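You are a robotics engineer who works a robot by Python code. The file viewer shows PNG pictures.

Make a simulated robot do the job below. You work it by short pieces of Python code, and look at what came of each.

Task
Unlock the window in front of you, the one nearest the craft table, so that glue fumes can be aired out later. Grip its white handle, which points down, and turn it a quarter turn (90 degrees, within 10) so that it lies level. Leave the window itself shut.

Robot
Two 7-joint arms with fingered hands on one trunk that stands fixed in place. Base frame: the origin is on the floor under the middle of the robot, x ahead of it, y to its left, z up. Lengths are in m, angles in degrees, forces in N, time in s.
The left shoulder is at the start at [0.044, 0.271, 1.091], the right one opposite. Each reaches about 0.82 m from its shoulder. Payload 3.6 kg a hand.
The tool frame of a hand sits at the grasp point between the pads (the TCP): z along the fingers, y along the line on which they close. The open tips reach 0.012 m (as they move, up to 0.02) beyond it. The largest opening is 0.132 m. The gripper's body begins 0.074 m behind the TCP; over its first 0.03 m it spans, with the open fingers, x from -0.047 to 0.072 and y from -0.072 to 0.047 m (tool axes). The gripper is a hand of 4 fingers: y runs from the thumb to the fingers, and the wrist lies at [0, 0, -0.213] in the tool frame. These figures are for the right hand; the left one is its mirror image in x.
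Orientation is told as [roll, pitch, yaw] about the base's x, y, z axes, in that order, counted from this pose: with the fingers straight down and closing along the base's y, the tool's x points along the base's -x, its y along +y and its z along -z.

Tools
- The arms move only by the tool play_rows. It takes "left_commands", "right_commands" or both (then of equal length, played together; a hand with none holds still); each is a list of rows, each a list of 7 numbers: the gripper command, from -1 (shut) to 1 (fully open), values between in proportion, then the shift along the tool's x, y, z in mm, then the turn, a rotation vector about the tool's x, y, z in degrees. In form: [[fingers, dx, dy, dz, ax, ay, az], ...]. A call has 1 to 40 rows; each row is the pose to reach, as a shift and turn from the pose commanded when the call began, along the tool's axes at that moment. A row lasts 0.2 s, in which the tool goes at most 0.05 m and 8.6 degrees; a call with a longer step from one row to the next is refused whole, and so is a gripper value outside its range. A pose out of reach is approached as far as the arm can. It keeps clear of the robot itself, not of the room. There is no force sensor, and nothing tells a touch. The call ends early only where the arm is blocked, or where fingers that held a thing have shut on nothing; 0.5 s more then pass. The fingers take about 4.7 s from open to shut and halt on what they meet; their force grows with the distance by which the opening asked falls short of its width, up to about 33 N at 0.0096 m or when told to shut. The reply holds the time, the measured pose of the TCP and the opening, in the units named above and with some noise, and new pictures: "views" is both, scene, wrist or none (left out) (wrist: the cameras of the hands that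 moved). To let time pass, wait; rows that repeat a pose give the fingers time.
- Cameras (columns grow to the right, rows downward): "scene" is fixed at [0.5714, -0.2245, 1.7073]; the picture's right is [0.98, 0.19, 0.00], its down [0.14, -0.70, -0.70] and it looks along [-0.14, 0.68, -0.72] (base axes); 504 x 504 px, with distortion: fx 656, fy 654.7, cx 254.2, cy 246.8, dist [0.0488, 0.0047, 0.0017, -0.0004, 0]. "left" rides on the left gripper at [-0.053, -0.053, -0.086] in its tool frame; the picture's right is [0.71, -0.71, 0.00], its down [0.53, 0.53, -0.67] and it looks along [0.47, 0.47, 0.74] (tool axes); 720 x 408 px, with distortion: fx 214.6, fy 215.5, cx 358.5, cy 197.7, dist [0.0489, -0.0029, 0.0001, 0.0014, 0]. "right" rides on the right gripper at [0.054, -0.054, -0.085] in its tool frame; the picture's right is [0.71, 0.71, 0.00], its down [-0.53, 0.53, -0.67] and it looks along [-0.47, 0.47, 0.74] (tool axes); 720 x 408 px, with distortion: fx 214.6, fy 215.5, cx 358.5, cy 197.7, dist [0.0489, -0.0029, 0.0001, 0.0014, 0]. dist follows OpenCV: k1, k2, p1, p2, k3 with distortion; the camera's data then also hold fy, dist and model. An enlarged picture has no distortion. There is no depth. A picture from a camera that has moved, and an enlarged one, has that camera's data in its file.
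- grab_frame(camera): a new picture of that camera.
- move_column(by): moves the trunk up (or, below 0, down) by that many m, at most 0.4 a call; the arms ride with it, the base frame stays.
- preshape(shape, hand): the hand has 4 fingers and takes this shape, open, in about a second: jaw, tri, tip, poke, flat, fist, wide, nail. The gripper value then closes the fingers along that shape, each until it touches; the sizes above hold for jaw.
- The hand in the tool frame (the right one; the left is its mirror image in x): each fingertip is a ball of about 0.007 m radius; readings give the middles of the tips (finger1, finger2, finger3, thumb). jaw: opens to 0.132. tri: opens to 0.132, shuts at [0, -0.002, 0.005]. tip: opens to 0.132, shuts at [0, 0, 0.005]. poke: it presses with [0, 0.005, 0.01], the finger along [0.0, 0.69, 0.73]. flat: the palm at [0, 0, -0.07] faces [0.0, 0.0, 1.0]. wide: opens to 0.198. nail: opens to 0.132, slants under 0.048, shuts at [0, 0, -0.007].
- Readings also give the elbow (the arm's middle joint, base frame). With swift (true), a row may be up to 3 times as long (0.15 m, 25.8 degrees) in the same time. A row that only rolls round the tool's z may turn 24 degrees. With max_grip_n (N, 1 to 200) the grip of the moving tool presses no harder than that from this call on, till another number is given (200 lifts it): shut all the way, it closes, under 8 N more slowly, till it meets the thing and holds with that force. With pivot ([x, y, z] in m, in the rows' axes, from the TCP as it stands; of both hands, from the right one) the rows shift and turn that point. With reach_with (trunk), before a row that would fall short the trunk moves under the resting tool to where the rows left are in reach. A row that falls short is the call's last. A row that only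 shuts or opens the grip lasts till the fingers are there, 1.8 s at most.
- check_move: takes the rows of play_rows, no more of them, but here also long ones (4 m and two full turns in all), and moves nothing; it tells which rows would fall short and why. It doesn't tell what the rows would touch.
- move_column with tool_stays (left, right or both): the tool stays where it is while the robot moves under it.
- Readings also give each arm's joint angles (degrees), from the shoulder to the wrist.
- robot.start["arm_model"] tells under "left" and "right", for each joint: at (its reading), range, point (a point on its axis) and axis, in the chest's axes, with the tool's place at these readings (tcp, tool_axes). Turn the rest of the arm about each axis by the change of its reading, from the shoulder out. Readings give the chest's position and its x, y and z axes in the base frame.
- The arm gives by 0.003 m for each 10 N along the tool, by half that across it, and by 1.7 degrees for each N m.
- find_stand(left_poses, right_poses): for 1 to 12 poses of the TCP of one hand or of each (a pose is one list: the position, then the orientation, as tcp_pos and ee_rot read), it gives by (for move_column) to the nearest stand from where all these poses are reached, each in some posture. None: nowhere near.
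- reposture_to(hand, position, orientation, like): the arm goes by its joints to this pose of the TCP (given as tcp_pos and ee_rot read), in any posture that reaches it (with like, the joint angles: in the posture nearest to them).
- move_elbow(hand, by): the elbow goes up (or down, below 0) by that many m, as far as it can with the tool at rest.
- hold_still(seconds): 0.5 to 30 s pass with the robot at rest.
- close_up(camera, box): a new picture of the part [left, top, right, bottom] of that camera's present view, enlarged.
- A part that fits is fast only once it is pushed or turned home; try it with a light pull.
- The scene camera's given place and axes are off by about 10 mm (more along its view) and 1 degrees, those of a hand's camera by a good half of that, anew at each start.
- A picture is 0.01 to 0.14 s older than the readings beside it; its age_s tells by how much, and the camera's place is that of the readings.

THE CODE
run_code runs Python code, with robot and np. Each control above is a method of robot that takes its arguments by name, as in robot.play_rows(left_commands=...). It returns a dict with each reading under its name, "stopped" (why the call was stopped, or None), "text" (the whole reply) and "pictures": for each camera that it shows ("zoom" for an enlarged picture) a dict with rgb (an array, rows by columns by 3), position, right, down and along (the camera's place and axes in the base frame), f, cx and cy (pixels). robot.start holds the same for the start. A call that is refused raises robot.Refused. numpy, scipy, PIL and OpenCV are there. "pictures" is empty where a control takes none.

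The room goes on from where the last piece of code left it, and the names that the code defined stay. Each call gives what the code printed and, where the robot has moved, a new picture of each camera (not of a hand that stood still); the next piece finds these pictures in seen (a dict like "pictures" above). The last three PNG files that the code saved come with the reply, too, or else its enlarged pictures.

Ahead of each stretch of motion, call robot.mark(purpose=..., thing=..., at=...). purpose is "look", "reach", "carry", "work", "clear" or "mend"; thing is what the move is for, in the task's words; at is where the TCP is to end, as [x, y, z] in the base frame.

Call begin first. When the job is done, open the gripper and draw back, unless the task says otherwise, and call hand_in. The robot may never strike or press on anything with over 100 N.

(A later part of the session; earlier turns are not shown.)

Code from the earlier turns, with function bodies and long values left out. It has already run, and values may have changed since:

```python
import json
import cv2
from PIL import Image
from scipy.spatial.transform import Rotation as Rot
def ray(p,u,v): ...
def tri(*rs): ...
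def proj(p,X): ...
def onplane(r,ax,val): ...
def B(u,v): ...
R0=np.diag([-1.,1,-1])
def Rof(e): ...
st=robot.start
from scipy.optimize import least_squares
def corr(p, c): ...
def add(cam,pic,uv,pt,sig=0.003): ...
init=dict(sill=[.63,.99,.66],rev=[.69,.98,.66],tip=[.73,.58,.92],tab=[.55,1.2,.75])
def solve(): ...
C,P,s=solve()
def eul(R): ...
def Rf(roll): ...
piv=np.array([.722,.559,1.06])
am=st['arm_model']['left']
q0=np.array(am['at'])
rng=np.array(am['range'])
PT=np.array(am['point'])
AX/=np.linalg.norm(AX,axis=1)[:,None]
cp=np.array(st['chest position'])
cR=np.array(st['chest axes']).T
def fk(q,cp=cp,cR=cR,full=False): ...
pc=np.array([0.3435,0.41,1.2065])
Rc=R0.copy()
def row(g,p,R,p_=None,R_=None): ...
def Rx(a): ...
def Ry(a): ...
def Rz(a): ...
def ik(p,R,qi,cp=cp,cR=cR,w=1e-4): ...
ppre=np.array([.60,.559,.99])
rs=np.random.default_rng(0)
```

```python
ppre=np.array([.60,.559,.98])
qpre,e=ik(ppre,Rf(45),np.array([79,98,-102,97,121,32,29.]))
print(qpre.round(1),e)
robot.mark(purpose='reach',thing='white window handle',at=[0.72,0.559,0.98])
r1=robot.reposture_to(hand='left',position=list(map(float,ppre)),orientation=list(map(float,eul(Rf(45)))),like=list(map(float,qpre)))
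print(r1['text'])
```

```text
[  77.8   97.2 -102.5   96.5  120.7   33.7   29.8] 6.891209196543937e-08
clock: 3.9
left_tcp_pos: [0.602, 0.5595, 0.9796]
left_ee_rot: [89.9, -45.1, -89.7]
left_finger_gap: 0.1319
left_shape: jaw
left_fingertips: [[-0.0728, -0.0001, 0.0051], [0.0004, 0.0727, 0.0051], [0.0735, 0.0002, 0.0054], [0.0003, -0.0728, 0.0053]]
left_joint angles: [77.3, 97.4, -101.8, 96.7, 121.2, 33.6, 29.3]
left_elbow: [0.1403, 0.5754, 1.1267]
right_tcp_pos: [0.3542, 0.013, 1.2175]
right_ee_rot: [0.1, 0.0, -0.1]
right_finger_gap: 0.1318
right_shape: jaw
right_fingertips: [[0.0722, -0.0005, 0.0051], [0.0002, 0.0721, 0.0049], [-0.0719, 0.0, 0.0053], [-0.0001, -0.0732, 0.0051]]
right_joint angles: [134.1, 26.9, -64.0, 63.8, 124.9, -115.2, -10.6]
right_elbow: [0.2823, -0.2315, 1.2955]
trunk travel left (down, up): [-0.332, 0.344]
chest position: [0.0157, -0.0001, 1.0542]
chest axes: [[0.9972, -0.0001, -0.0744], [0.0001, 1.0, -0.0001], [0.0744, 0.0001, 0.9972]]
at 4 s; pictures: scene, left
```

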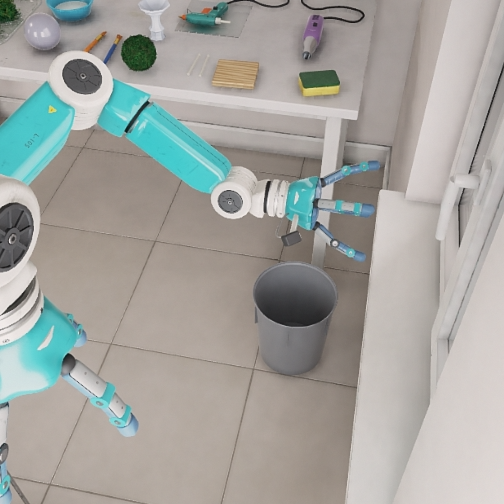

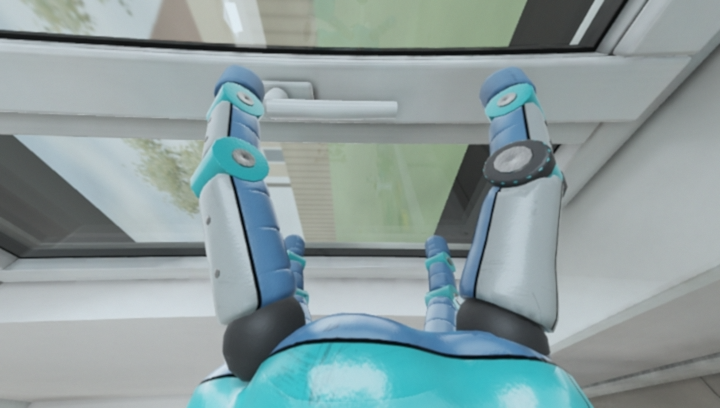

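```python
L1=seen['left']
g1=robot.close_up(camera='left',box=[220,40,420,160])['pictures']['zoom']
g2=robot.close_up(camera='scene',box=[330,130,500,300])['pictures']['zoom']
g3=robot.close_up(camera='scene',box=[420,155,504,245])['pictures']['zoom']
print({k:v for k,v in g1.items() if k!='rgb'})
```

```text
{'position': array([0.5135, 0.4853, 0.9791]), 'right': array([-0.0012, -0.0018, -1.    ]), 'down': array([-6.706e-01,  7.417e-01, -6.000e-04]), 'along': array([ 0.7417,  0.6706, -0.0021]), 'f': 758.7, 'cx': 492.6, 'cy': 541.6, 'age_s': 0.037}
at 4 s; pictures: 034_zoom.png, 035_zoom.png, 036_zoom.png
```

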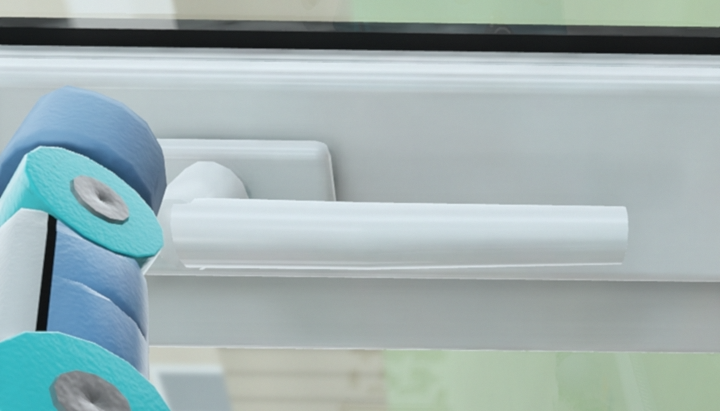

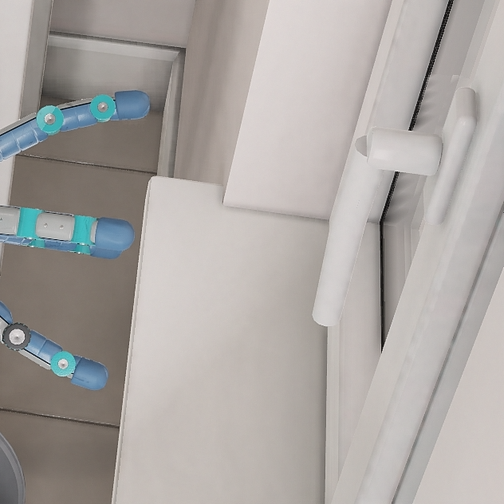

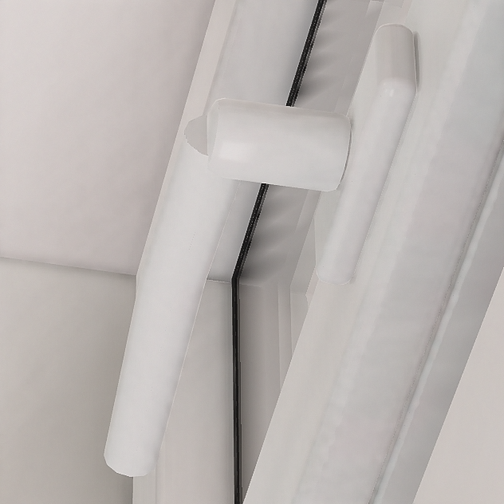

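```python
T1=np.array(r1['left_tcp_pos'])+np.array(r1['left_fingertips'])@Rof(r1['left_ee_rot']).T
T1=T1+(ppre-np.array(r1['left_tcp_pos']))*.7
print(T1.round(3),proj(corr(g2,C[0]),T1))
for uv,X in [((122,236),T1[0]),((137,104),T1[1]),((96,377),T1[3])]: add(0,g2,uv,X,0.0015)
add(0,g3,(130,459),'tip',.001);add(1,g1,(624,235.5),'tip',.003)
add(0,g3,(209,134),'top',.001);add(1,g1,(183,234),'top',.005)
add(0,g3,(340,154),'hb',.001);add(1,g1,(206,190),'hb',.008)
init.update(top=[.72,.56,1.06],hb=[.755,.56,1.06])
C,P,s=solve()
g1c=corr(g1,C[1]);g3c=corr(g3,C[0])
for uv in [(400,202),(400,267)]: print('bar edge',onplane(ray(g1c,*uv),0,P['tip'][0]).round(4))
for uv in [(325,142),(333,200),(165,190),(247,190),(206,161)]: print('plate/hub',onplane(ray(g1c,*uv),0,P['hb'][0]).round(4))
for uv in [(400,88),(400,279)]: print('stile',onplane(ray(g1c,*uv),0,P['hb'][0]+.012).round(4))
for uv in [(216,138),(340,154),(417,60),(385,60)]: print(onplane(ray(g3c,*uv),1,P['top'][1]).round(4))
```

```text
[[0.606 0.508 1.031]
 [0.606 0.611 1.031]
 [0.606 0.611 0.928]
 [0.606 0.508 0.928]] [[122.81108154 228.11378324]
 [136.17289631  98.6345323 ]
 [112.91169897 237.52853181]
 [ 98.72543313 367.28396167]]
cost 10.745442656376127 44
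[[ 3.7  2.5  6.9]
 [ 0.8  0.9 -4.3]
 [ 2.9  5.7 -2.3]] [[-0.83  0.   -0.2 ]
 [ 0.12 -0.34 -0.32]
 [-0.79  0.03 -0.05]] [ 0.3565  0.4033  0.4527 -0.0068]
sill [0.6433 1.0227 0.6254] [0.0045 0.0192 0.0176]
rev [0.7035 0.9997 0.6295] [0.0049 0.017  0.0158]
tip [0.724  0.5609 0.9429] [0.0016 0.0031 0.0032]
tab [0.5606 1.1575 0.755 ] [0.0041 0.0342 0.0234]
top [0.7197 0.5602 1.0649] [0.0015 0.0032 0.0028]
hb [0.7526 0.5577 1.0665] [0.0017 0.0034 0.003 ]
bar edge [0.724  0.5524 1.0047]
bar edge [0.724  0.5703 1.0062]
plate/hub [0.7526 0.5449 1.0289]
plate/hub [0.7526 0.5611 1.0288]
plate/hub [0.7526 0.5584 1.0797]
plate/hub [0.7526 0.5583 1.0547]
plate/hub [0.7526 0.5502 1.0651]
stile [0.7646 0.5333 1.0072]
stile [0.7646 0.591  1.0118]
[0.7214 0.5602 1.0644]
[0.7533 0.5602 1.0643]
[0.7643 0.5602 1.0979]
[0.7566 0.5602 1.0967]
at 4 s; pictures: none, as the robot has not moved
```

```python
pc=ppre.copy();Rc=Rf(45)
piv=np.array([.720,.560,1.065]);pg=piv+[0,0,-.08]
rows=[row(0.06,pg,Rc)]+[row(0.06,piv+Rx(a_)@(pg-piv),Rx(a_)@Rc) for a_ in range(15,96,10)]
ck=robot.check_move(left_commands=rows);print(ck['text'])
def ss(t): return t*t*(3-2*t)
def brief(r):
    for k in ['stopped','clock','left_tcp_pos','left_ee_rot','left_finger_gap','left_fingertips','left_joint angles','chest position']: print(k,r.get(k))
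if 'fall short' not in ck['text']:
    n=11
    rows=[row(1-0.94*(i/n),pc+(pg-pc)*ss(i/n),Rc) for i in range(1,n+1)]
    robot.mark(purpose='reach',thing='white window handle',at=list(map(float,pg)))
    r2=robot.play_rows(left_commands=rows);pc=pg.copy();brief(r2)
    h1=robot.close_up(camera='left',box=[180,60,520,260])['pictures']['zoom']
    h2=robot.close_up(camera='scene',box=[390,160,500,270])['pictures']['zoom']
```

```text
every row is in reach
left fingertips at the last pose, as now bent (base frame): [[0.725, 0.593, 1.016], [0.725, 0.584, 1.119], [0.725, 0.687, 1.128], [0.725, 0.696, 1.025]]
stopped None
clock 7.3
left_tcp_pos [0.7182, 0.5598, 0.9853]
left_ee_rot [89.9, -45.2, -89.7]
left_finger_gap 0.0703
left_fingertips [[-0.0419, -0.0001, 0.0053], [0.0008, 0.0419, 0.0046], [0.042, -0.0001, 0.0044], [0.0002, -0.0416, 0.0046]]
left_joint angles [77.2, 76.9, -95.1, 65.5, 110.5, 22.5, 43.6]
chest position [0.0157, -0.0001, 1.0542]
at 7 s; pictures: scene, left, 039_zoom.png, 040_zoom.png
```

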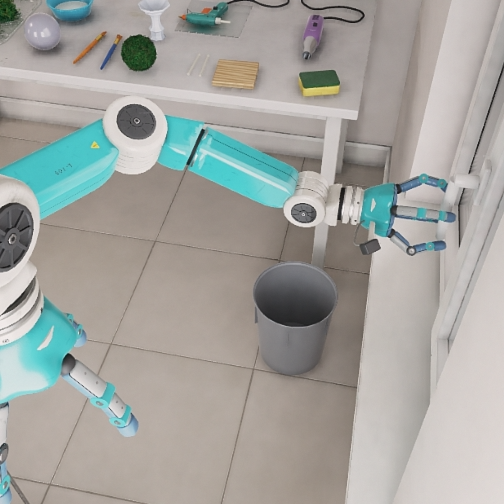

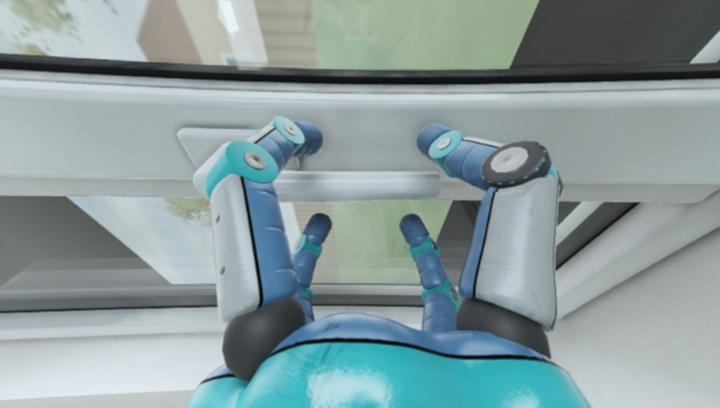

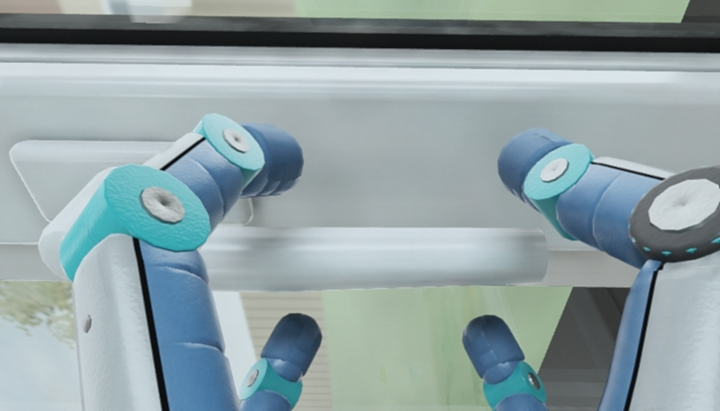

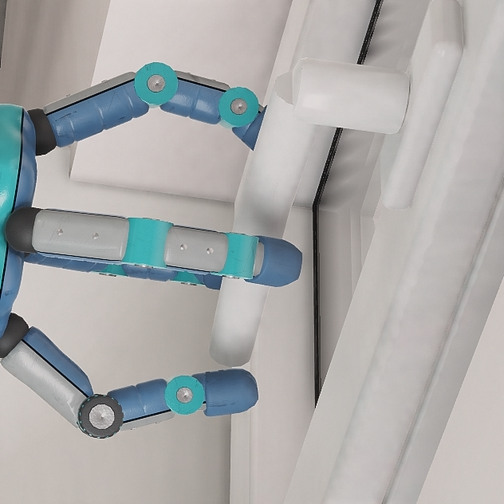

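```python
T2=pc+np.array(r2['left_fingertips'])@Rc.T
print(T2.round(4));print(proj(corr(h1,C[1]),T2).round(0),proj(corr(h2,C[0]),T2).round(0))
print('tip',proj(corr(h1,C[1]),P['tip']),proj(corr(h2,C[0]),P['tip']),h1['position'],h1['along'])
add(1,h1,(543,258),'tip',.005)
add(0,h2,(284,263),T2[0],.001);add(0,h2,(240,390),T2[3],.001)
for uv,X in zip([(277,156),(300,333),(486,335),(524,160)],T2): add(1,h1,uv,X,.015)
C,P,s=solve()
h1c=corr(h1,C[1]);g1c=corr(g1,C[1])
print(proj(h1c,T2).round(0))
for uv in [(400,227),(400,289)]: print('bar edge',onplane(ray(h1c,*uv),0,.7225).round(4))
print('plate corners',[onplane(ray(h1c,*uv),0,.757).round(4) for uv in [(12,143),(50,222),(253,222)]])
```

```text
[[0.7253 0.5303 1.0146]
 [0.7246 0.5902 1.0141]
 [0.7244 0.5896 0.9552]
 [0.7246 0.5307 0.9554]]
[[249. 154.]
 [285. 332.]
 [472. 333.]
 [509. 159.]] [[278. 266.]
 [275. 147.]
 [238. 272.]
 [238. 389.]]
tip [[533.70118004 263.83535381]] [[229.52505635 352.42107955]] [0.6339 0.4855 0.9856] [ 0.7414  0.6711 -0.0032]
cost 17.20609119783913 51
[[ 3.6  0.7  7.8]
 [-3.9  0.9 -6.7]
 [ 2.4  6.4 -3.5]] [[-0.96 -0.02 -0.3 ]
 [ 0.28 -0.12 -0.1 ]
 [-0.76 -0.03 -0.17]] [ 0.3578  0.3996  0.4519 -0.0058]
sill [0.6417 1.0072 0.6368] [0.0043 0.0171 0.0158]
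rev [0.7014 0.9862 0.6394] [0.0047 0.0151 0.0142]
tip [0.7229 0.5582 0.9454] [0.0011 0.0012 0.0011]
tab [0.5597 1.1347 0.7679] [0.0038 0.031  0.0213]
top [0.718  0.5572 1.0677] [0.0012 0.0015 0.0013]
hb [0.7509 0.5547 1.0692] [0.0013 0.0021 0.0018]
[[270. 159.]
 [300. 333.]
 [484. 333.]
 [524. 163.]]
bar edge [0.7225 0.5474 0.9837]
bar edge [0.7225 0.5688 0.9829]
plate corners [array([0.757 , 0.5414, 1.0997]), array([0.757, 0.57 , 1.102]), array([0.757 , 0.5697, 1.0322])]
at 7 s; pictures: none, as the robot has not moved
```

```python
pg=np.array([.721,.558,.985]);piv=np.array([.721,.558,1.067])
robot.mark(purpose='reach',thing='white window handle',at=list(map(float,pg)))
r3=robot.play_rows(left_commands=[row(-1,pg,Rc),row(-1,pg,Rc)],max_grip_n=30);pc=pg.copy();brief(r3)
k1=robot.close_up(camera='left',box=[160,60,520,260])['pictures']['zoom']
k2=robot.close_up(camera='scene',box=[390,160,500,270])['pictures']['zoom']
```

```text
stopped None
clock 8.2
left_tcp_pos [0.7203, 0.5574, 0.9857]
left_ee_rot [89.9, -45.2, -89.8]
left_finger_gap 0.0518
left_fingertips [[-0.0327, -0.0001, 0.0056], [-0.0006, 0.033, 0.0059], [0.0328, 0.0005, 0.0053], [0.0003, -0.0319, 0.0052]]
left_joint angles [77.3, 76.7, -95.0, 65.6, 111.3, 22.5, 42.7]
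chest position [0.0158, -0.0001, 1.0542]
at 9 s; pictures: scene, left, 043_zoom.png, 044_zoom.png
```

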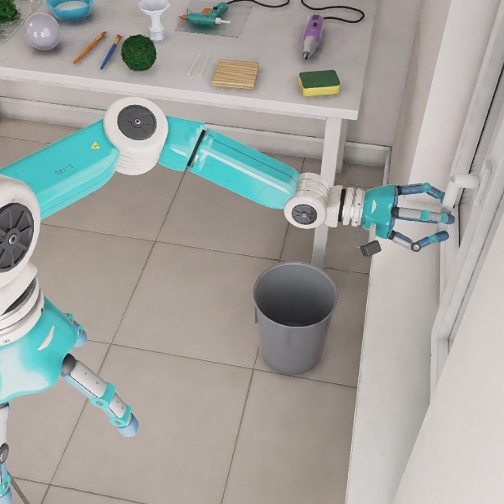

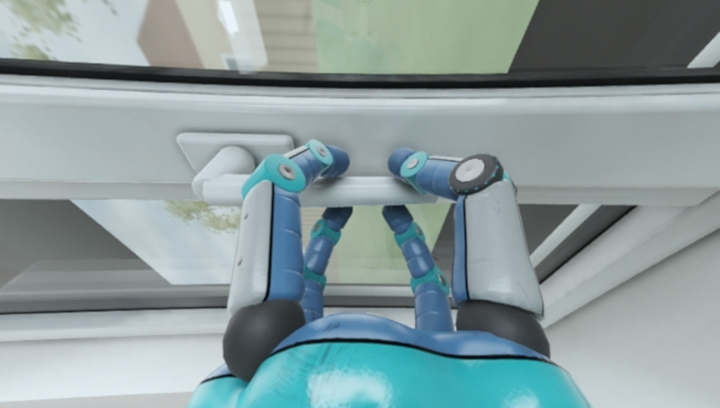

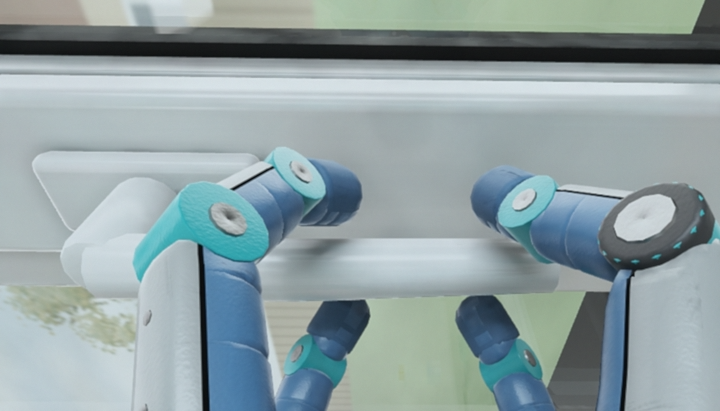

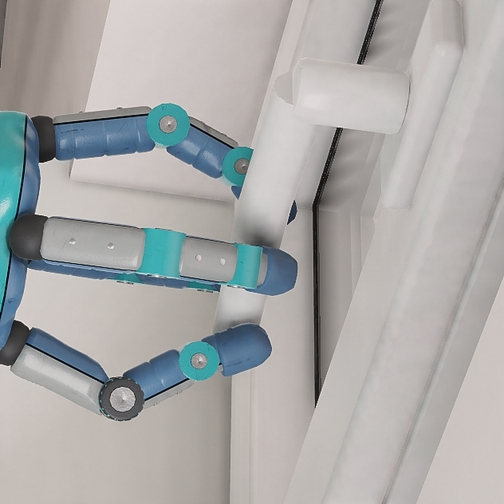

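```python
r4=robot.play_rows(left_commands=[[-1,0,0,0,0,0,0]]*4);brief(r4)
k1=robot.close_up(camera='left',box=[160,60,520,260])
print(k1['text']);k1=k1['pictures']['zoom']
k2=robot.close_up(camera='scene',box=[390,160,500,270])['pictures']['zoom']
```

```text
stopped None
clock 10.2
left_tcp_pos [0.7338, 0.5544, 0.9845]
left_ee_rot [89.8, -45.4, -89.8]
left_finger_gap 0.0215
left_fingertips [[-0.0063, -0.0002, -0.0001], [0.0002, 0.005, 0.001], [0.0057, 0.0, 0.0023], [0.0003, -0.0086, -0.0009]]
left_joint angles [77.6, 75.0, -94.6, 63.2, 109.8, 21.8, 44.5]
chest position [0.0207, 0.0003, 1.0535]
2.06 times; it has an f, cx and cy of its own
at 10 s; pictures: scene, right, left, 047_zoom.png, 048_zoom.png
```

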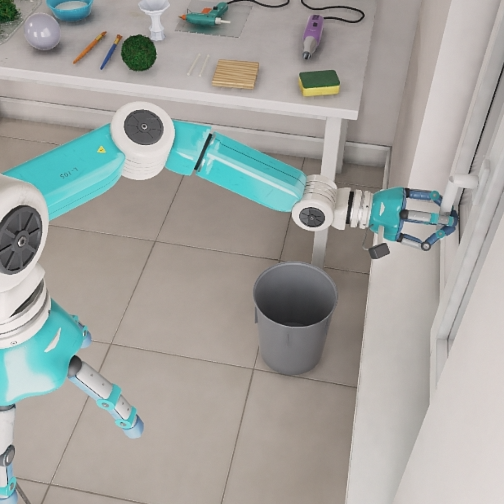

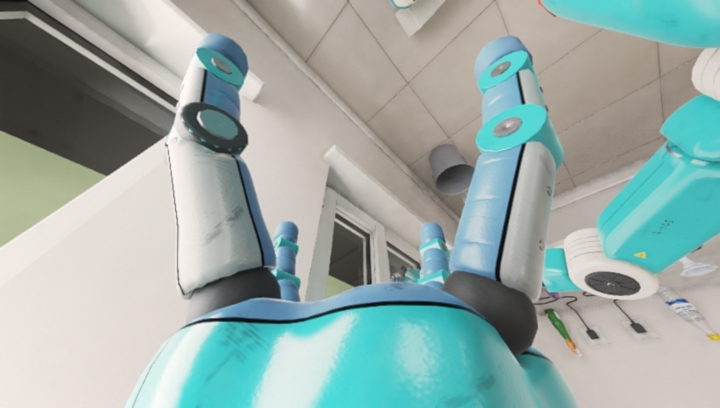

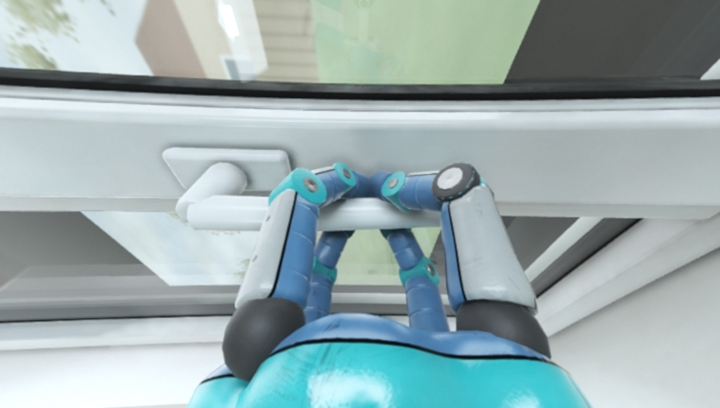

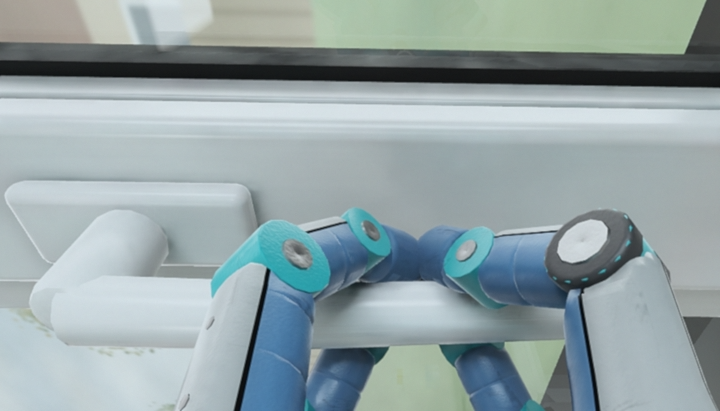

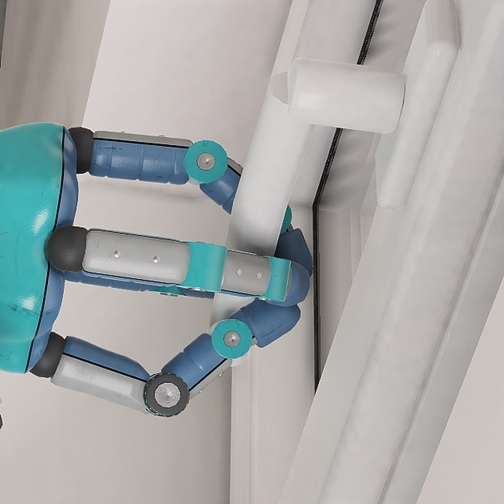

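```python
pg=np.array([.735,.558,.985])
robot.mark(purpose='reach',thing='white window handle',at=list(map(float,pg)))
r5=robot.play_rows(left_commands=[row(-1,pc+(pg-pc)*t,Rc) for t in (.35,.75,1)]);pc=pg.copy();brief(r5)
k1=robot.close_up(camera='left',box=[140,80,500,280])['pictures']['zoom']
k2=robot.close_up(camera='scene',box=[390,160,500,270])['pictures']['zoom']
```

```text
stopped None
clock 11.3
left_tcp_pos [0.7358, 0.555, 0.9852]
left_ee_rot [89.8, -45.3, -89.7]
left_finger_gap 0.0178
left_fingertips [[-0.0051, -0.0001, 0.0002], [0.0002, 0.005, 0.001], [0.005, -0.0006, 0.0012], [-0.0001, -0.0069, -0.0006]]
left_joint angles [77.2, 73.3, -94.2, 60.3, 106.7, 21.0, 47.6]
chest position [0.0167, -0.0004, 1.0536]
at 11 s; pictures: scene, right, left, 051_zoom.png, 052_zoom.png
```

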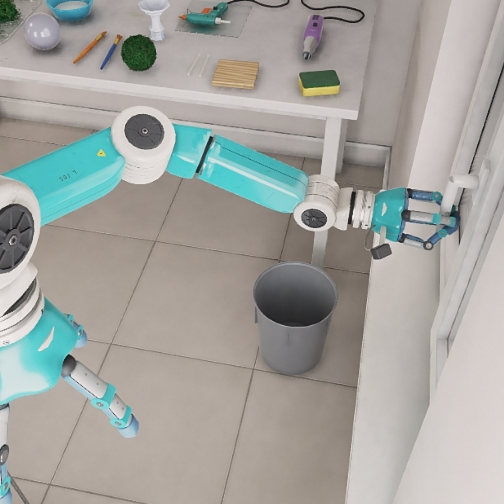

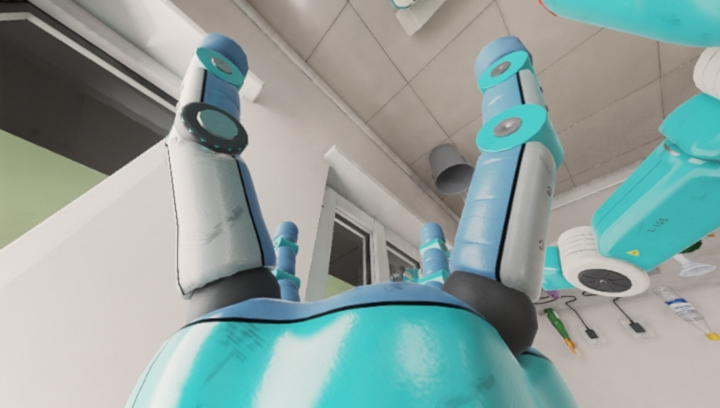

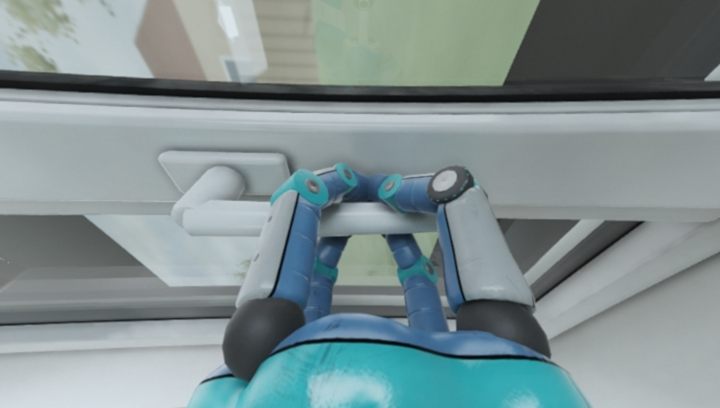

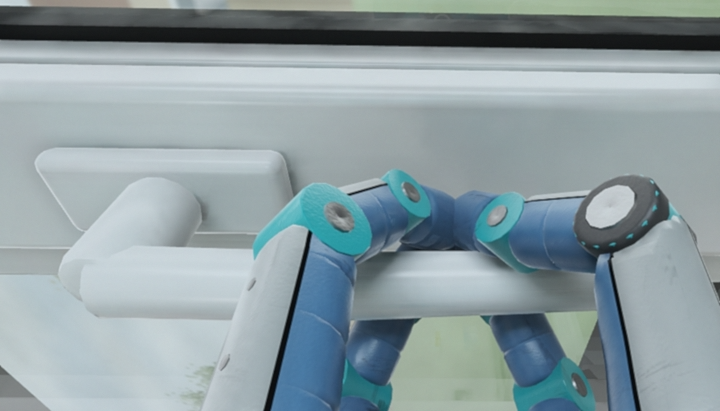

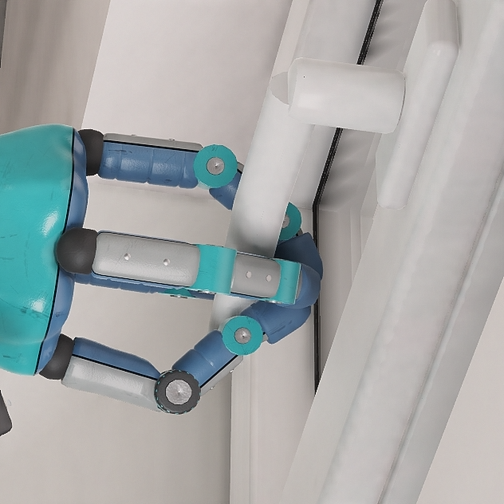

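```python
piv=np.array([.7365,.556,1.067]);arm=np.array([0,0,-.082]);Rg=Rf(45)
def pose(a_): return piv+Rx(a_)@arm,Rx(a_)@Rg
print(robot.check_move(left_commands=[row(-1,*pose(a_)) for a_ in range(5,100,5)])['text'])
robot.mark(purpose='work',thing='white window handle',at=list(map(float,pose(90)[0])))
r6=robot.play_rows(left_commands=[row(-1,*pose(a_)) for a_ in (2.5,4.5,7,9)]);pc,Rc=pose(9);brief(r6);print(pc,eul(Rc))
k1=robot.close_up(camera='left',box=[140,80,500,280])['pictures']['zoom']
k2=robot.close_up(camera='scene',box=[390,160,500,270])['pictures']['zoom']
```

```text
every row is in reach
left fingertips at the last pose, as now bent (base frame): [[0.737, 0.634, 1.07], [0.738, 0.634, 1.077], [0.738, 0.641, 1.078], [0.736, 0.643, 1.07]]
stopped None
clock 12.4
left_tcp_pos [0.7398, 0.5559, 0.9854]
left_ee_rot [89.8, -36.9, -90.2]
left_finger_gap 0.0178
left_fingertips [[-0.0051, -0.0001, 0.0002], [0.0002, 0.005, 0.001], [0.005, -0.0006, 0.0012], [-0.0001, -0.0069, -0.0006]]
left_joint angles [77.6, 72.3, -94.9, 57.9, 102.0, 20.8, 44.7]
chest position [0.0171, -0.0034, 1.0544]
[0.7365     0.56882763 0.98600956] [ 90. -36. -90.]
at 12 s; pictures: scene, left, 056_zoom.png, 057_zoom.png
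```

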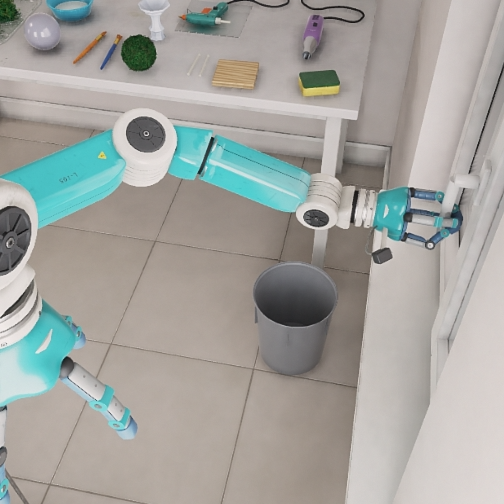

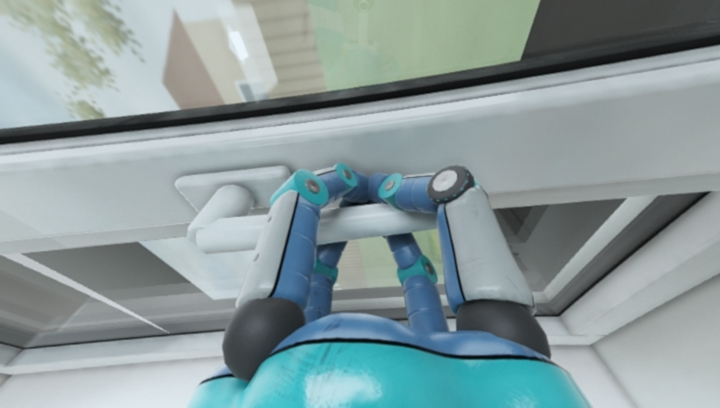

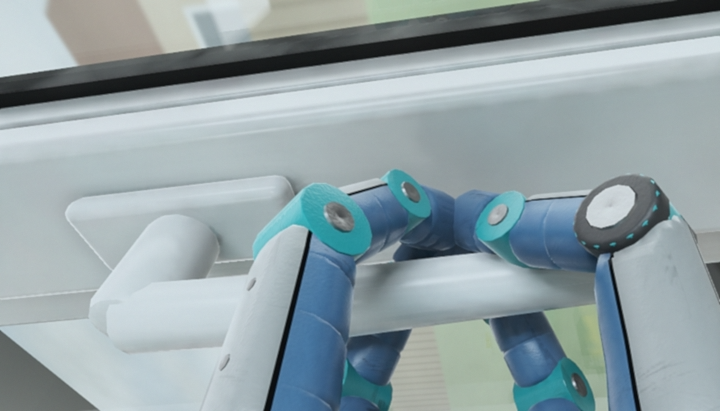

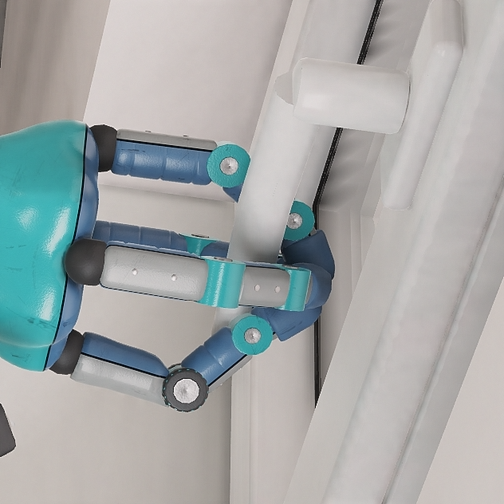

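```python
print(robot.check_move(left_commands=[row(-1,*pose(a_)) for a_ in range(5,-100,-5)])['text'])
robot.mark(purpose='work',thing='white window handle',at=list(map(float,pose(-90)[0])))
r7=robot.play_rows(left_commands=[row(-1,*pose(a_)) for a_ in (5,1,-3,-6,-9)]);pc,Rc=pose(-9);brief(r7);print(pc,eul(Rc))
k1=robot.close_up(camera='left',box=[140,80,500,280])['pictures']['zoom']
k2=robot.close_up(camera='scene',box=[390,160,500,270])['pictures']['zoom']
```

```text
every row is in reach
left fingertips at the last pose, as now bent (base frame): [[0.737, 0.478, 1.077], [0.738, 0.477, 1.07], [0.738, 0.47, 1.071], [0.736, 0.47, 1.079]]
stopped None
clock 13.8
left_tcp_pos [0.7354, 0.5526, 0.9864]
left_ee_rot [90.2, -53.5, -89.8]
left_finger_gap 0.0163
left_fingertips [[-0.0051, -0.0001, 0.0002], [0.0002, 0.0046, 0.0002], [0.0055, -0.0001, 0.0025], [-0.0003, -0.0066, -0.0012]]
left_joint angles [75.6, 73.7, -90.2, 61.8, 110.3, 20.0, 49.8]
chest position [0.0158, 0.0027, 1.0539]
[0.7365     0.54317237 0.98600956] [ 90. -54. -90.]
at 14 s; pictures: scene, right, left, 061_zoom.png, 062_zoom.png
```

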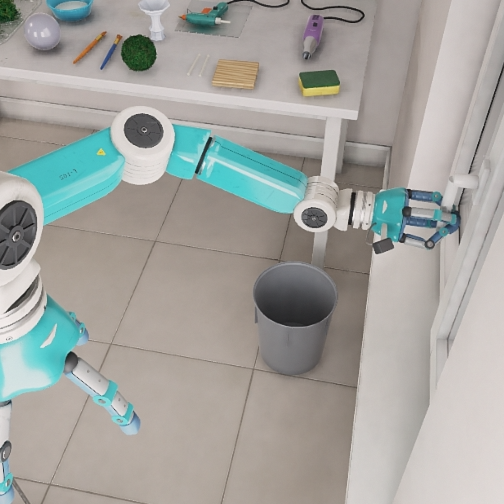

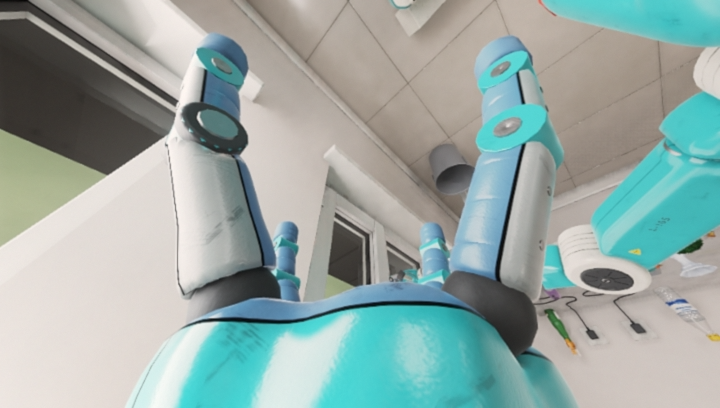

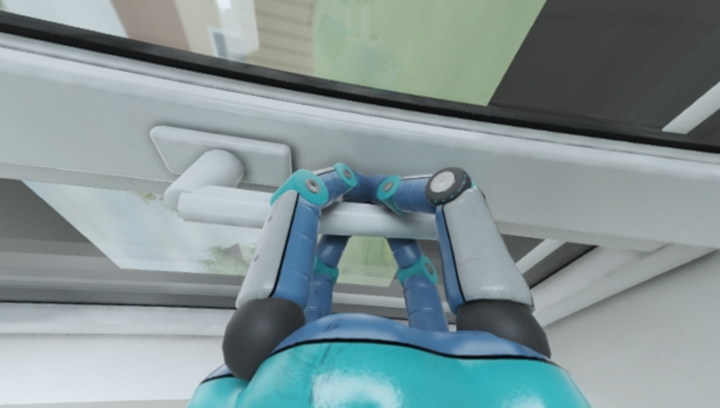

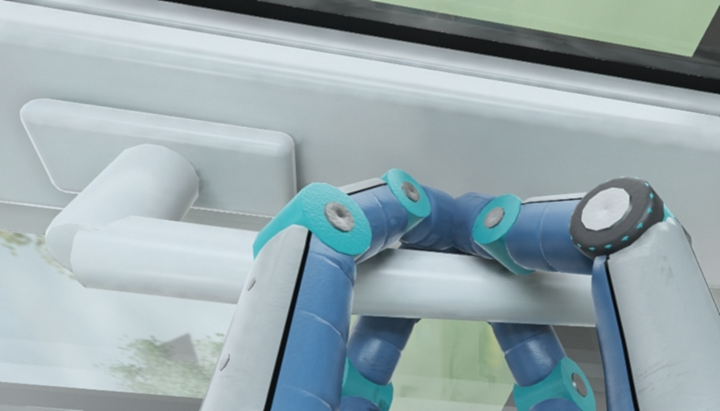

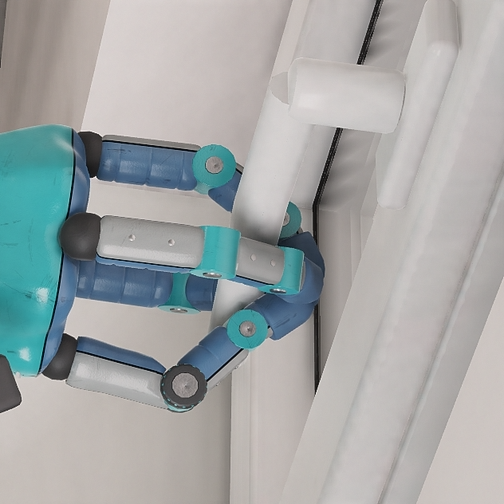

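```python
def ang(pic,a_,b_,x):
    pic=corr(pic,C[1]);A=onplane(ray(pic,*a_),0,x);B_=onplane(ray(pic,*b_),0,x);d=B_-A
    return round(float(np.degrees(np.arctan2(d[1],-d[2]))),1),A.round(4),B_.round(4)
print('plate',ang(k1,(35,98),(285,132),.757))
print('bar top',ang(k1,(133,217),(470,256),.7215))
print('bar bot',ang(k1,(80,287),(595,326),.7215))
def rect(pic,x,yr=(.50,.62),zr=(.92,1.12),s=3000):
    pic=corr(pic,C[1])
    ys=np.arange(yr[1],yr[0],-1/s);zs_=np.arange(zr[1],zr[0],-1/s)
    Y,Z=np.meshgrid(ys,zs_);X=np.stack([np.full(Y.size,x),Y.ravel(),Z.ravel()],1)
    uv=proj(pic,X).reshape(*Y.shape,2).astype(np.float32)
    return cv2.remap(np.ascontiguousarray(pic['rgb']),uv[...,0],uv[...,1],cv2.INTER_CUBIC)
print(r6['pictures'].keys())
import os;print(sorted(os.listdir('.'))[-30:])
im=Image.open('056_zoom.png');print(im.info)
```

```text
plate (0.0, array([0.757 , 0.5416, 1.1011]), array([0.757 , 0.5416, 1.0356]))
bar top (0.1, array([0.7215, 0.5475, 1.0607]), array([0.7215, 0.5477, 0.9832]))
bar bot (-2.2, array([0.7215, 0.5746, 1.0816]), array([0.7215, 0.5692, 0.9426]))
dict_keys([])
['.link', '.mark', '.new', '.shown', 'left_big.png', 'now.json', 'pics', 'printed.txt', 'right_big.png', 'scene_big.png']
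Traceback (most recent call last):
  File "code21", line 16, in <module>
    im=Image.open('056_zoom.png');print(im.info)
FileNotFoundError: [Errno 2] No such file or directory: '056_zoom.png'
at 14 s; pictures: none, as the robot has not moved
```

```python
print(sorted(os.listdir('pics')))
im=Image.open('pics/056_zoom.png');print(im.info)
ims=[np.array(Image.open(f'pics/{n}_zoom.png').convert('RGB'))[0:400,190:470] for n in ['040','052','057','062']]
Image.fromarray(np.hstack(ims)).resize((1680,600),Image.LANCZOS).save('cmp.png')
```

```text
['000_left.json', '000_left.png', '000_right.json', '000_right.png', '000_scene.json', '000_scene.png', '001_left.json', '001_left.png', '001_right.json', '001_right.png', '001_scene.json', '001_scene.png', '002_zoom.json', '002_zoom.png', '003_zoom.json', '003_zoom.png', '004_zoom.json', '004_zoom.png', '005_zoom.json', '005_zoom.png', '006_zoom.json', '006_zoom.png', '007_zoom.json', '007_zoom.png', '008_zoom.json', '008_zoom.png', '009_zoom.json', '009_zoom.png', '010_zoom.json', '010_zoom.png', '015_left.json', '015_left.png', '015_right.json', '015_right.png', '015_scene.json', '015_scene.png', '028_left.json', '028_left.png', '028_right.json', '028_right.png', '028_scene.json', '028_scene.png', '031_left.json', '031_left.png', '031_right.json', '031_right.png', '031_scene.json', '031_scene.png', '033_left.json', '033_left.png', '033_right.json', '033_right.png', '033_scene.json', '033_scene.png', '034_zoom.json', '034_zoom.png', '035_zoom.json', '035_zoom.png', '036_zoom.json', '036_zoom.png', '039_zoom.json', '039_zoom.png', '040_zoom.json', '040_zoom.png', '041_left.json', '041_left.png', '041_right.json', '041_right.png', '041_scene.json', '041_scene.png', '043_zoom.json', '043_zoom.png', '044_zoom.json', '044_zoom.png',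 '045_left.json', '045_left.png', '045_right.json', '045_right.png', '045_scene.json', '045_scene.png', '047_zoom.json', '047_zoom.png', '048_zoom.json', '048_zoom.png', '049_left.json', '049_left.png', '049_right.json', '049_right.png', '049_scene.json', '049_scene.png', '051_zoom.json', '051_zoom.png', '052_zoom.json', '052_zoom.png', '053_left.json', '053_left.png', '053_right.json', '053_right.png', '053_scene.json', '053_scene.png', '056_zoom.json', '056_zoom.png', '057_zoom.json', '057_zoom.png', '058_left.json', '058_left.png', '058_right.json', '058_right.png', '058_scene.json', '058_scene.png', '061_zoom.json', '061_zoom.png', '062_zoom.json', '062_zoom.png', '063_left.json', '063_left.png', '063_right.json', '063_right.png', '063_scene.json', '063_scene.png']
{}
at 14 s; pictures: cmp.png
```

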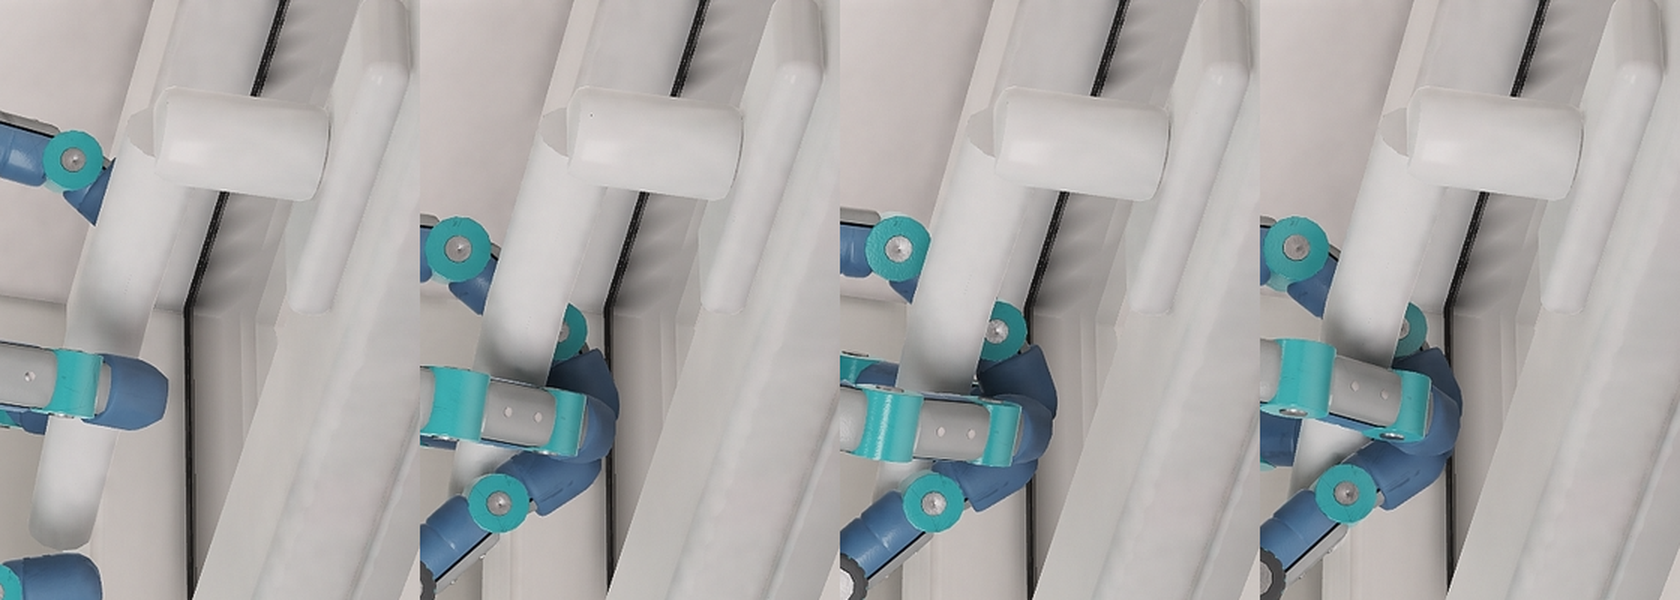

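```python
def load(n):
    d=json.load(open(f'pics/{n}.json'));d={k:(np.array(v) if isinstance(v,list) else v) for k,v in d.items()}
    d['rgb']=np.array(Image.open(f'pics/{n}.png').convert('RGB'));return d
print({k:v for k,v in load('056_zoom').items() if k!='rgb'})
ims=[]
for n in ['034','043','051','056','061']:
    im=rect(load(n+'_zoom'),.7215,yr=(.525,.595),zr=(.93,1.10),s=4000)
    im=np.clip((im.astype(float)-100)*2,0,255).astype(np.uint8)
    for y in (.548,.568): im[::6,int((.595-y)*4000)]=[255,0,0]
    ims.append(im)
Image.fromarray(np.hstack(ims)).save('cmp2.png')
```

```text
{'position': array([0.6527, 0.4819, 0.9757]), 'right': array([-0.0048,  0.1404, -0.99  ]), 'down': array([-0.6612,  0.7423,  0.1085]), 'along': array([0.7502, 0.6552, 0.0893]), 'f': 443.6, 'cx': 434.0, 'cy': 241.0, 'age_s': 0.047}
at 14 s; pictures: cmp2.png
```

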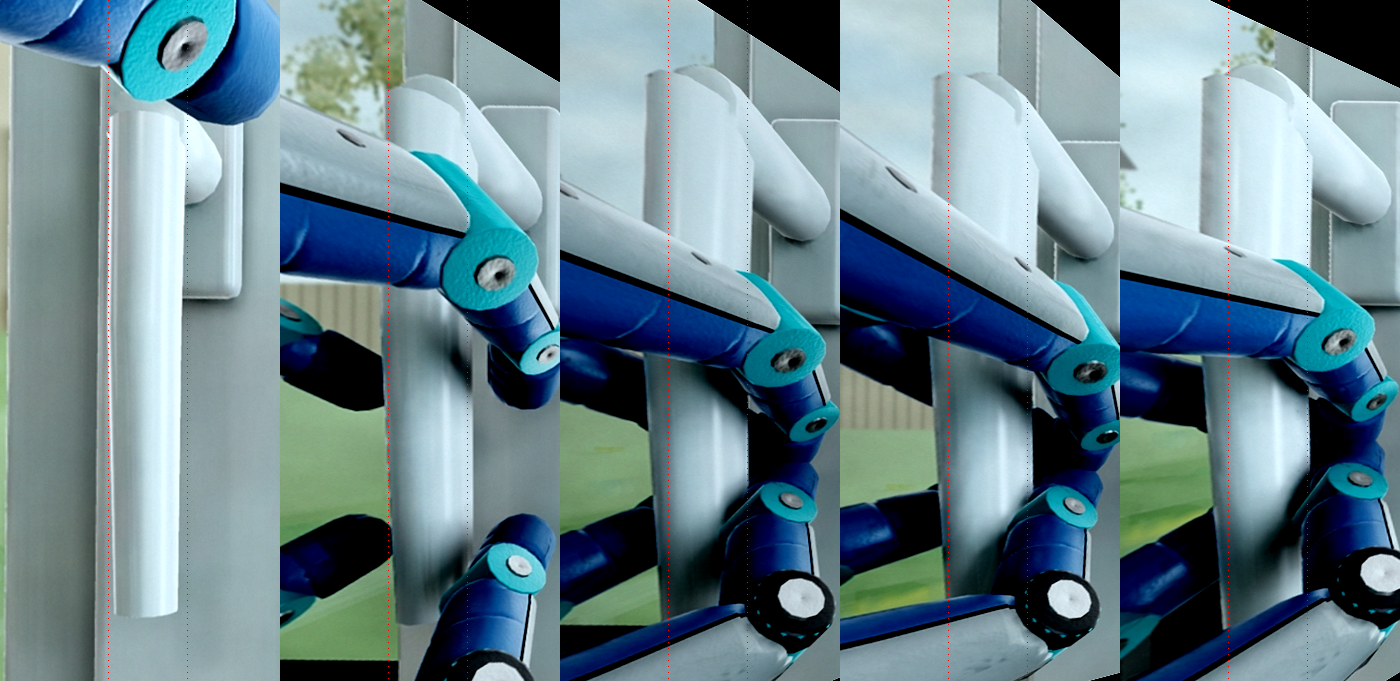

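```python
cmds={'r2':(np.array([.72,.56,.985]),Rg),'r3':(np.array([.721,.558,.985]),Rg),'r4':(np.array([.721,.558,.985]),Rg),'r5':(np.array([.735,.558,.985]),Rg),'r6':pose(9),'r7':pose(-9)}
for n,(p_,R_) in cmds.items():
    r=globals()[n]
    c_=np.array(r['chest position']);cr=np.array(r['chest axes']).T
    pf,Rf_=fk(np.array(r['left_joint angles']),c_,cr)
    pf0,Rf0=fk(np.array(r['left_joint angles']))
    print(n,'meas-cmd',((np.array(r['left_tcp_pos'])-p_)*1000).round(1),Rot.from_matrix(Rof(r['left_ee_rot'])@R_.T).as_rotvec(degrees=True).round(2))
    print('   fk-cmd',((pf-p_)*1000).round(1),Rot.from_matrix(Rf_@R_.T).as_rotvec(degrees=True).round(2),' arm only',((pf0-p_)*1000).round(1),Rot.from_matrix(Rf0@R_.T).as_rotvec(degrees=True).round(2))
    print('   chest',((c_-cp)*1000).round(1),Rot.from_matrix(cr@cR.T).as_rotvec(degrees=True).round(2),'right tcp',r['right_tcp_pos'])
```

```text
r2 meas-cmd [-1.8 -0.2  0.3] [-0.2   0.07  0.23]
   fk-cmd [-2.4  0.5  1.8] [-0.16  0.07  0.25]  arm only [-2.4  0.5  1.7] [-0.17  0.07  0.25]
   chest [0.  0.  0.1] [ 0.  0. -0.] right tcp [0.3542, 0.0129, 1.2175]
r3 meas-cmd [-0.7 -0.6  0.7] [-0.2   0.07  0.13]
   fk-cmd [-2.1  0.1  2.3] [-0.15 -0.01  0.25]  arm only [-2.2  0.1  2.3] [-0.15 -0.01  0.24]
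   chest [0.1 0.  0.1] [0.   0.01 0.01] right tcp [0.3543, 0.0129, 1.2175]
r4 meas-cmd [12.8 -3.6 -0.5] [-0.4   0.14  0.06]
   fk-cmd [11.3 -3.1  1.1] [-0.44  0.    0.08]  arm only [ 6.7 -3.5  5. ] [-0.42 -0.24  0.08]
   chest [ 5.   0.4 -0.6] [-0.02  0.25  0.  ] right tcp [0.3572, 0.0146, 1.2162]
r5 meas-cmd [ 0.8 -3.   0.2] [-0.3   0.14  0.16]
   fk-cmd [ 0.2 -2.9 -0.1] [-0.29  0.2   0.04]  arm only [-0.7 -2.7  0.6] [-0.32  0.17  0.04]
   chest [ 1.  -0.3 -0.5] [0.03 0.03 0.  ] right tcp [0.355, 0.0122, 1.2161]
r6 meas-cmd [  3.3 -12.9  -0.6] [-0.9   0.16 -0.32]
   fk-cmd [  3.2 -15.    1.8] [-0.98  0.22 -0.47]  arm only [  1.8 -11.9   0.3] [-1.1   0.22 -0.47]
   chest [ 1.4 -3.3  0.3] [ 0.13 -0.    0.  ] right tcp [0.3548, 0.0105, 1.2161]
r7 meas-cmd [-1.1  9.4  0.4] [ 0.5  -0.12  0.36]
   fk-cmd [-2.2 10.8  2.3] [ 0.48 -0.21  0.47]  arm only [-2.3  8.   4.1] [ 0.57 -0.26  0.46]
   chest [ 0.1  2.8 -0.2] [-0.09  0.06  0.01] right tcp [0.3561, 0.0153, 1.2168]
at 14 s; pictures: none, as the robot has not moved
```

```python
pn=np.array([.7385,.555,.967])
rows=[row(-1,np.array([.7365,.549,.9853]),Rx(-4.5)@Rg),row(-1,np.array([.738,.555,.984]),Rg),row(-1,np.array([.7385,.555,.978]),Rg),row(-1,np.array([.7385,.555,.971]),Rg),row(-1,pn,Rg)]
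robot.mark(purpose='reach',thing='white window handle',at=list(map(float,pn)))
r8=robot.play_rows(left_commands=rows);pc,Rc=pn.copy(),Rg.copy();brief(r8)
m1=robot.close_up(camera='left',box=[100,80,460,280])['pictures']['zoom']
m2=robot.close_up(camera='scene',box=[390,160,500,270])['pictures']['zoom']
ims=[]
for p_ in [load('043_zoom'),load('051_zoom'),load('056_zoom'),load('061_zoom'),m1]:
    im=rect(p_,.7215,yr=(.525,.595),zr=(.93,1.10),s=4000)
    im=np.clip((im.astype(float)-100)*2,0,255).astype(np.uint8)
    for y in (.548,.568): im[::6,int((.595-y)*4000)]=[255,0,0]
    ims.append(im)
Image.fromarray(np.hstack(ims)).save('cmp2.png');Image.fromarray(m1['rgb']).save('m1.png');Image.fromarray(m2['rgb']).save('m2.png')
```

```text
stopped None
clock 15.2
left_tcp_pos [0.7408, 0.5539, 0.9676]
left_ee_rot [90.0, -45.1, -90.1]
left_finger_gap 0.0146
left_fingertips [[-0.0053, 0.0005, 0.0004], [-0.0002, 0.0038, 0.0022], [0.0055, 0.0002, 0.0021], [0.0002, -0.0063, -0.0005]]
left_joint angles [75.3, 71.1, -93.6, 57.8, 104.5, 22.5, 49.5]
chest position [0.0162, -0.0003, 1.0546]
at 17 s; pictures: scene, left, cmp2.png, m1.png, m2.png
```

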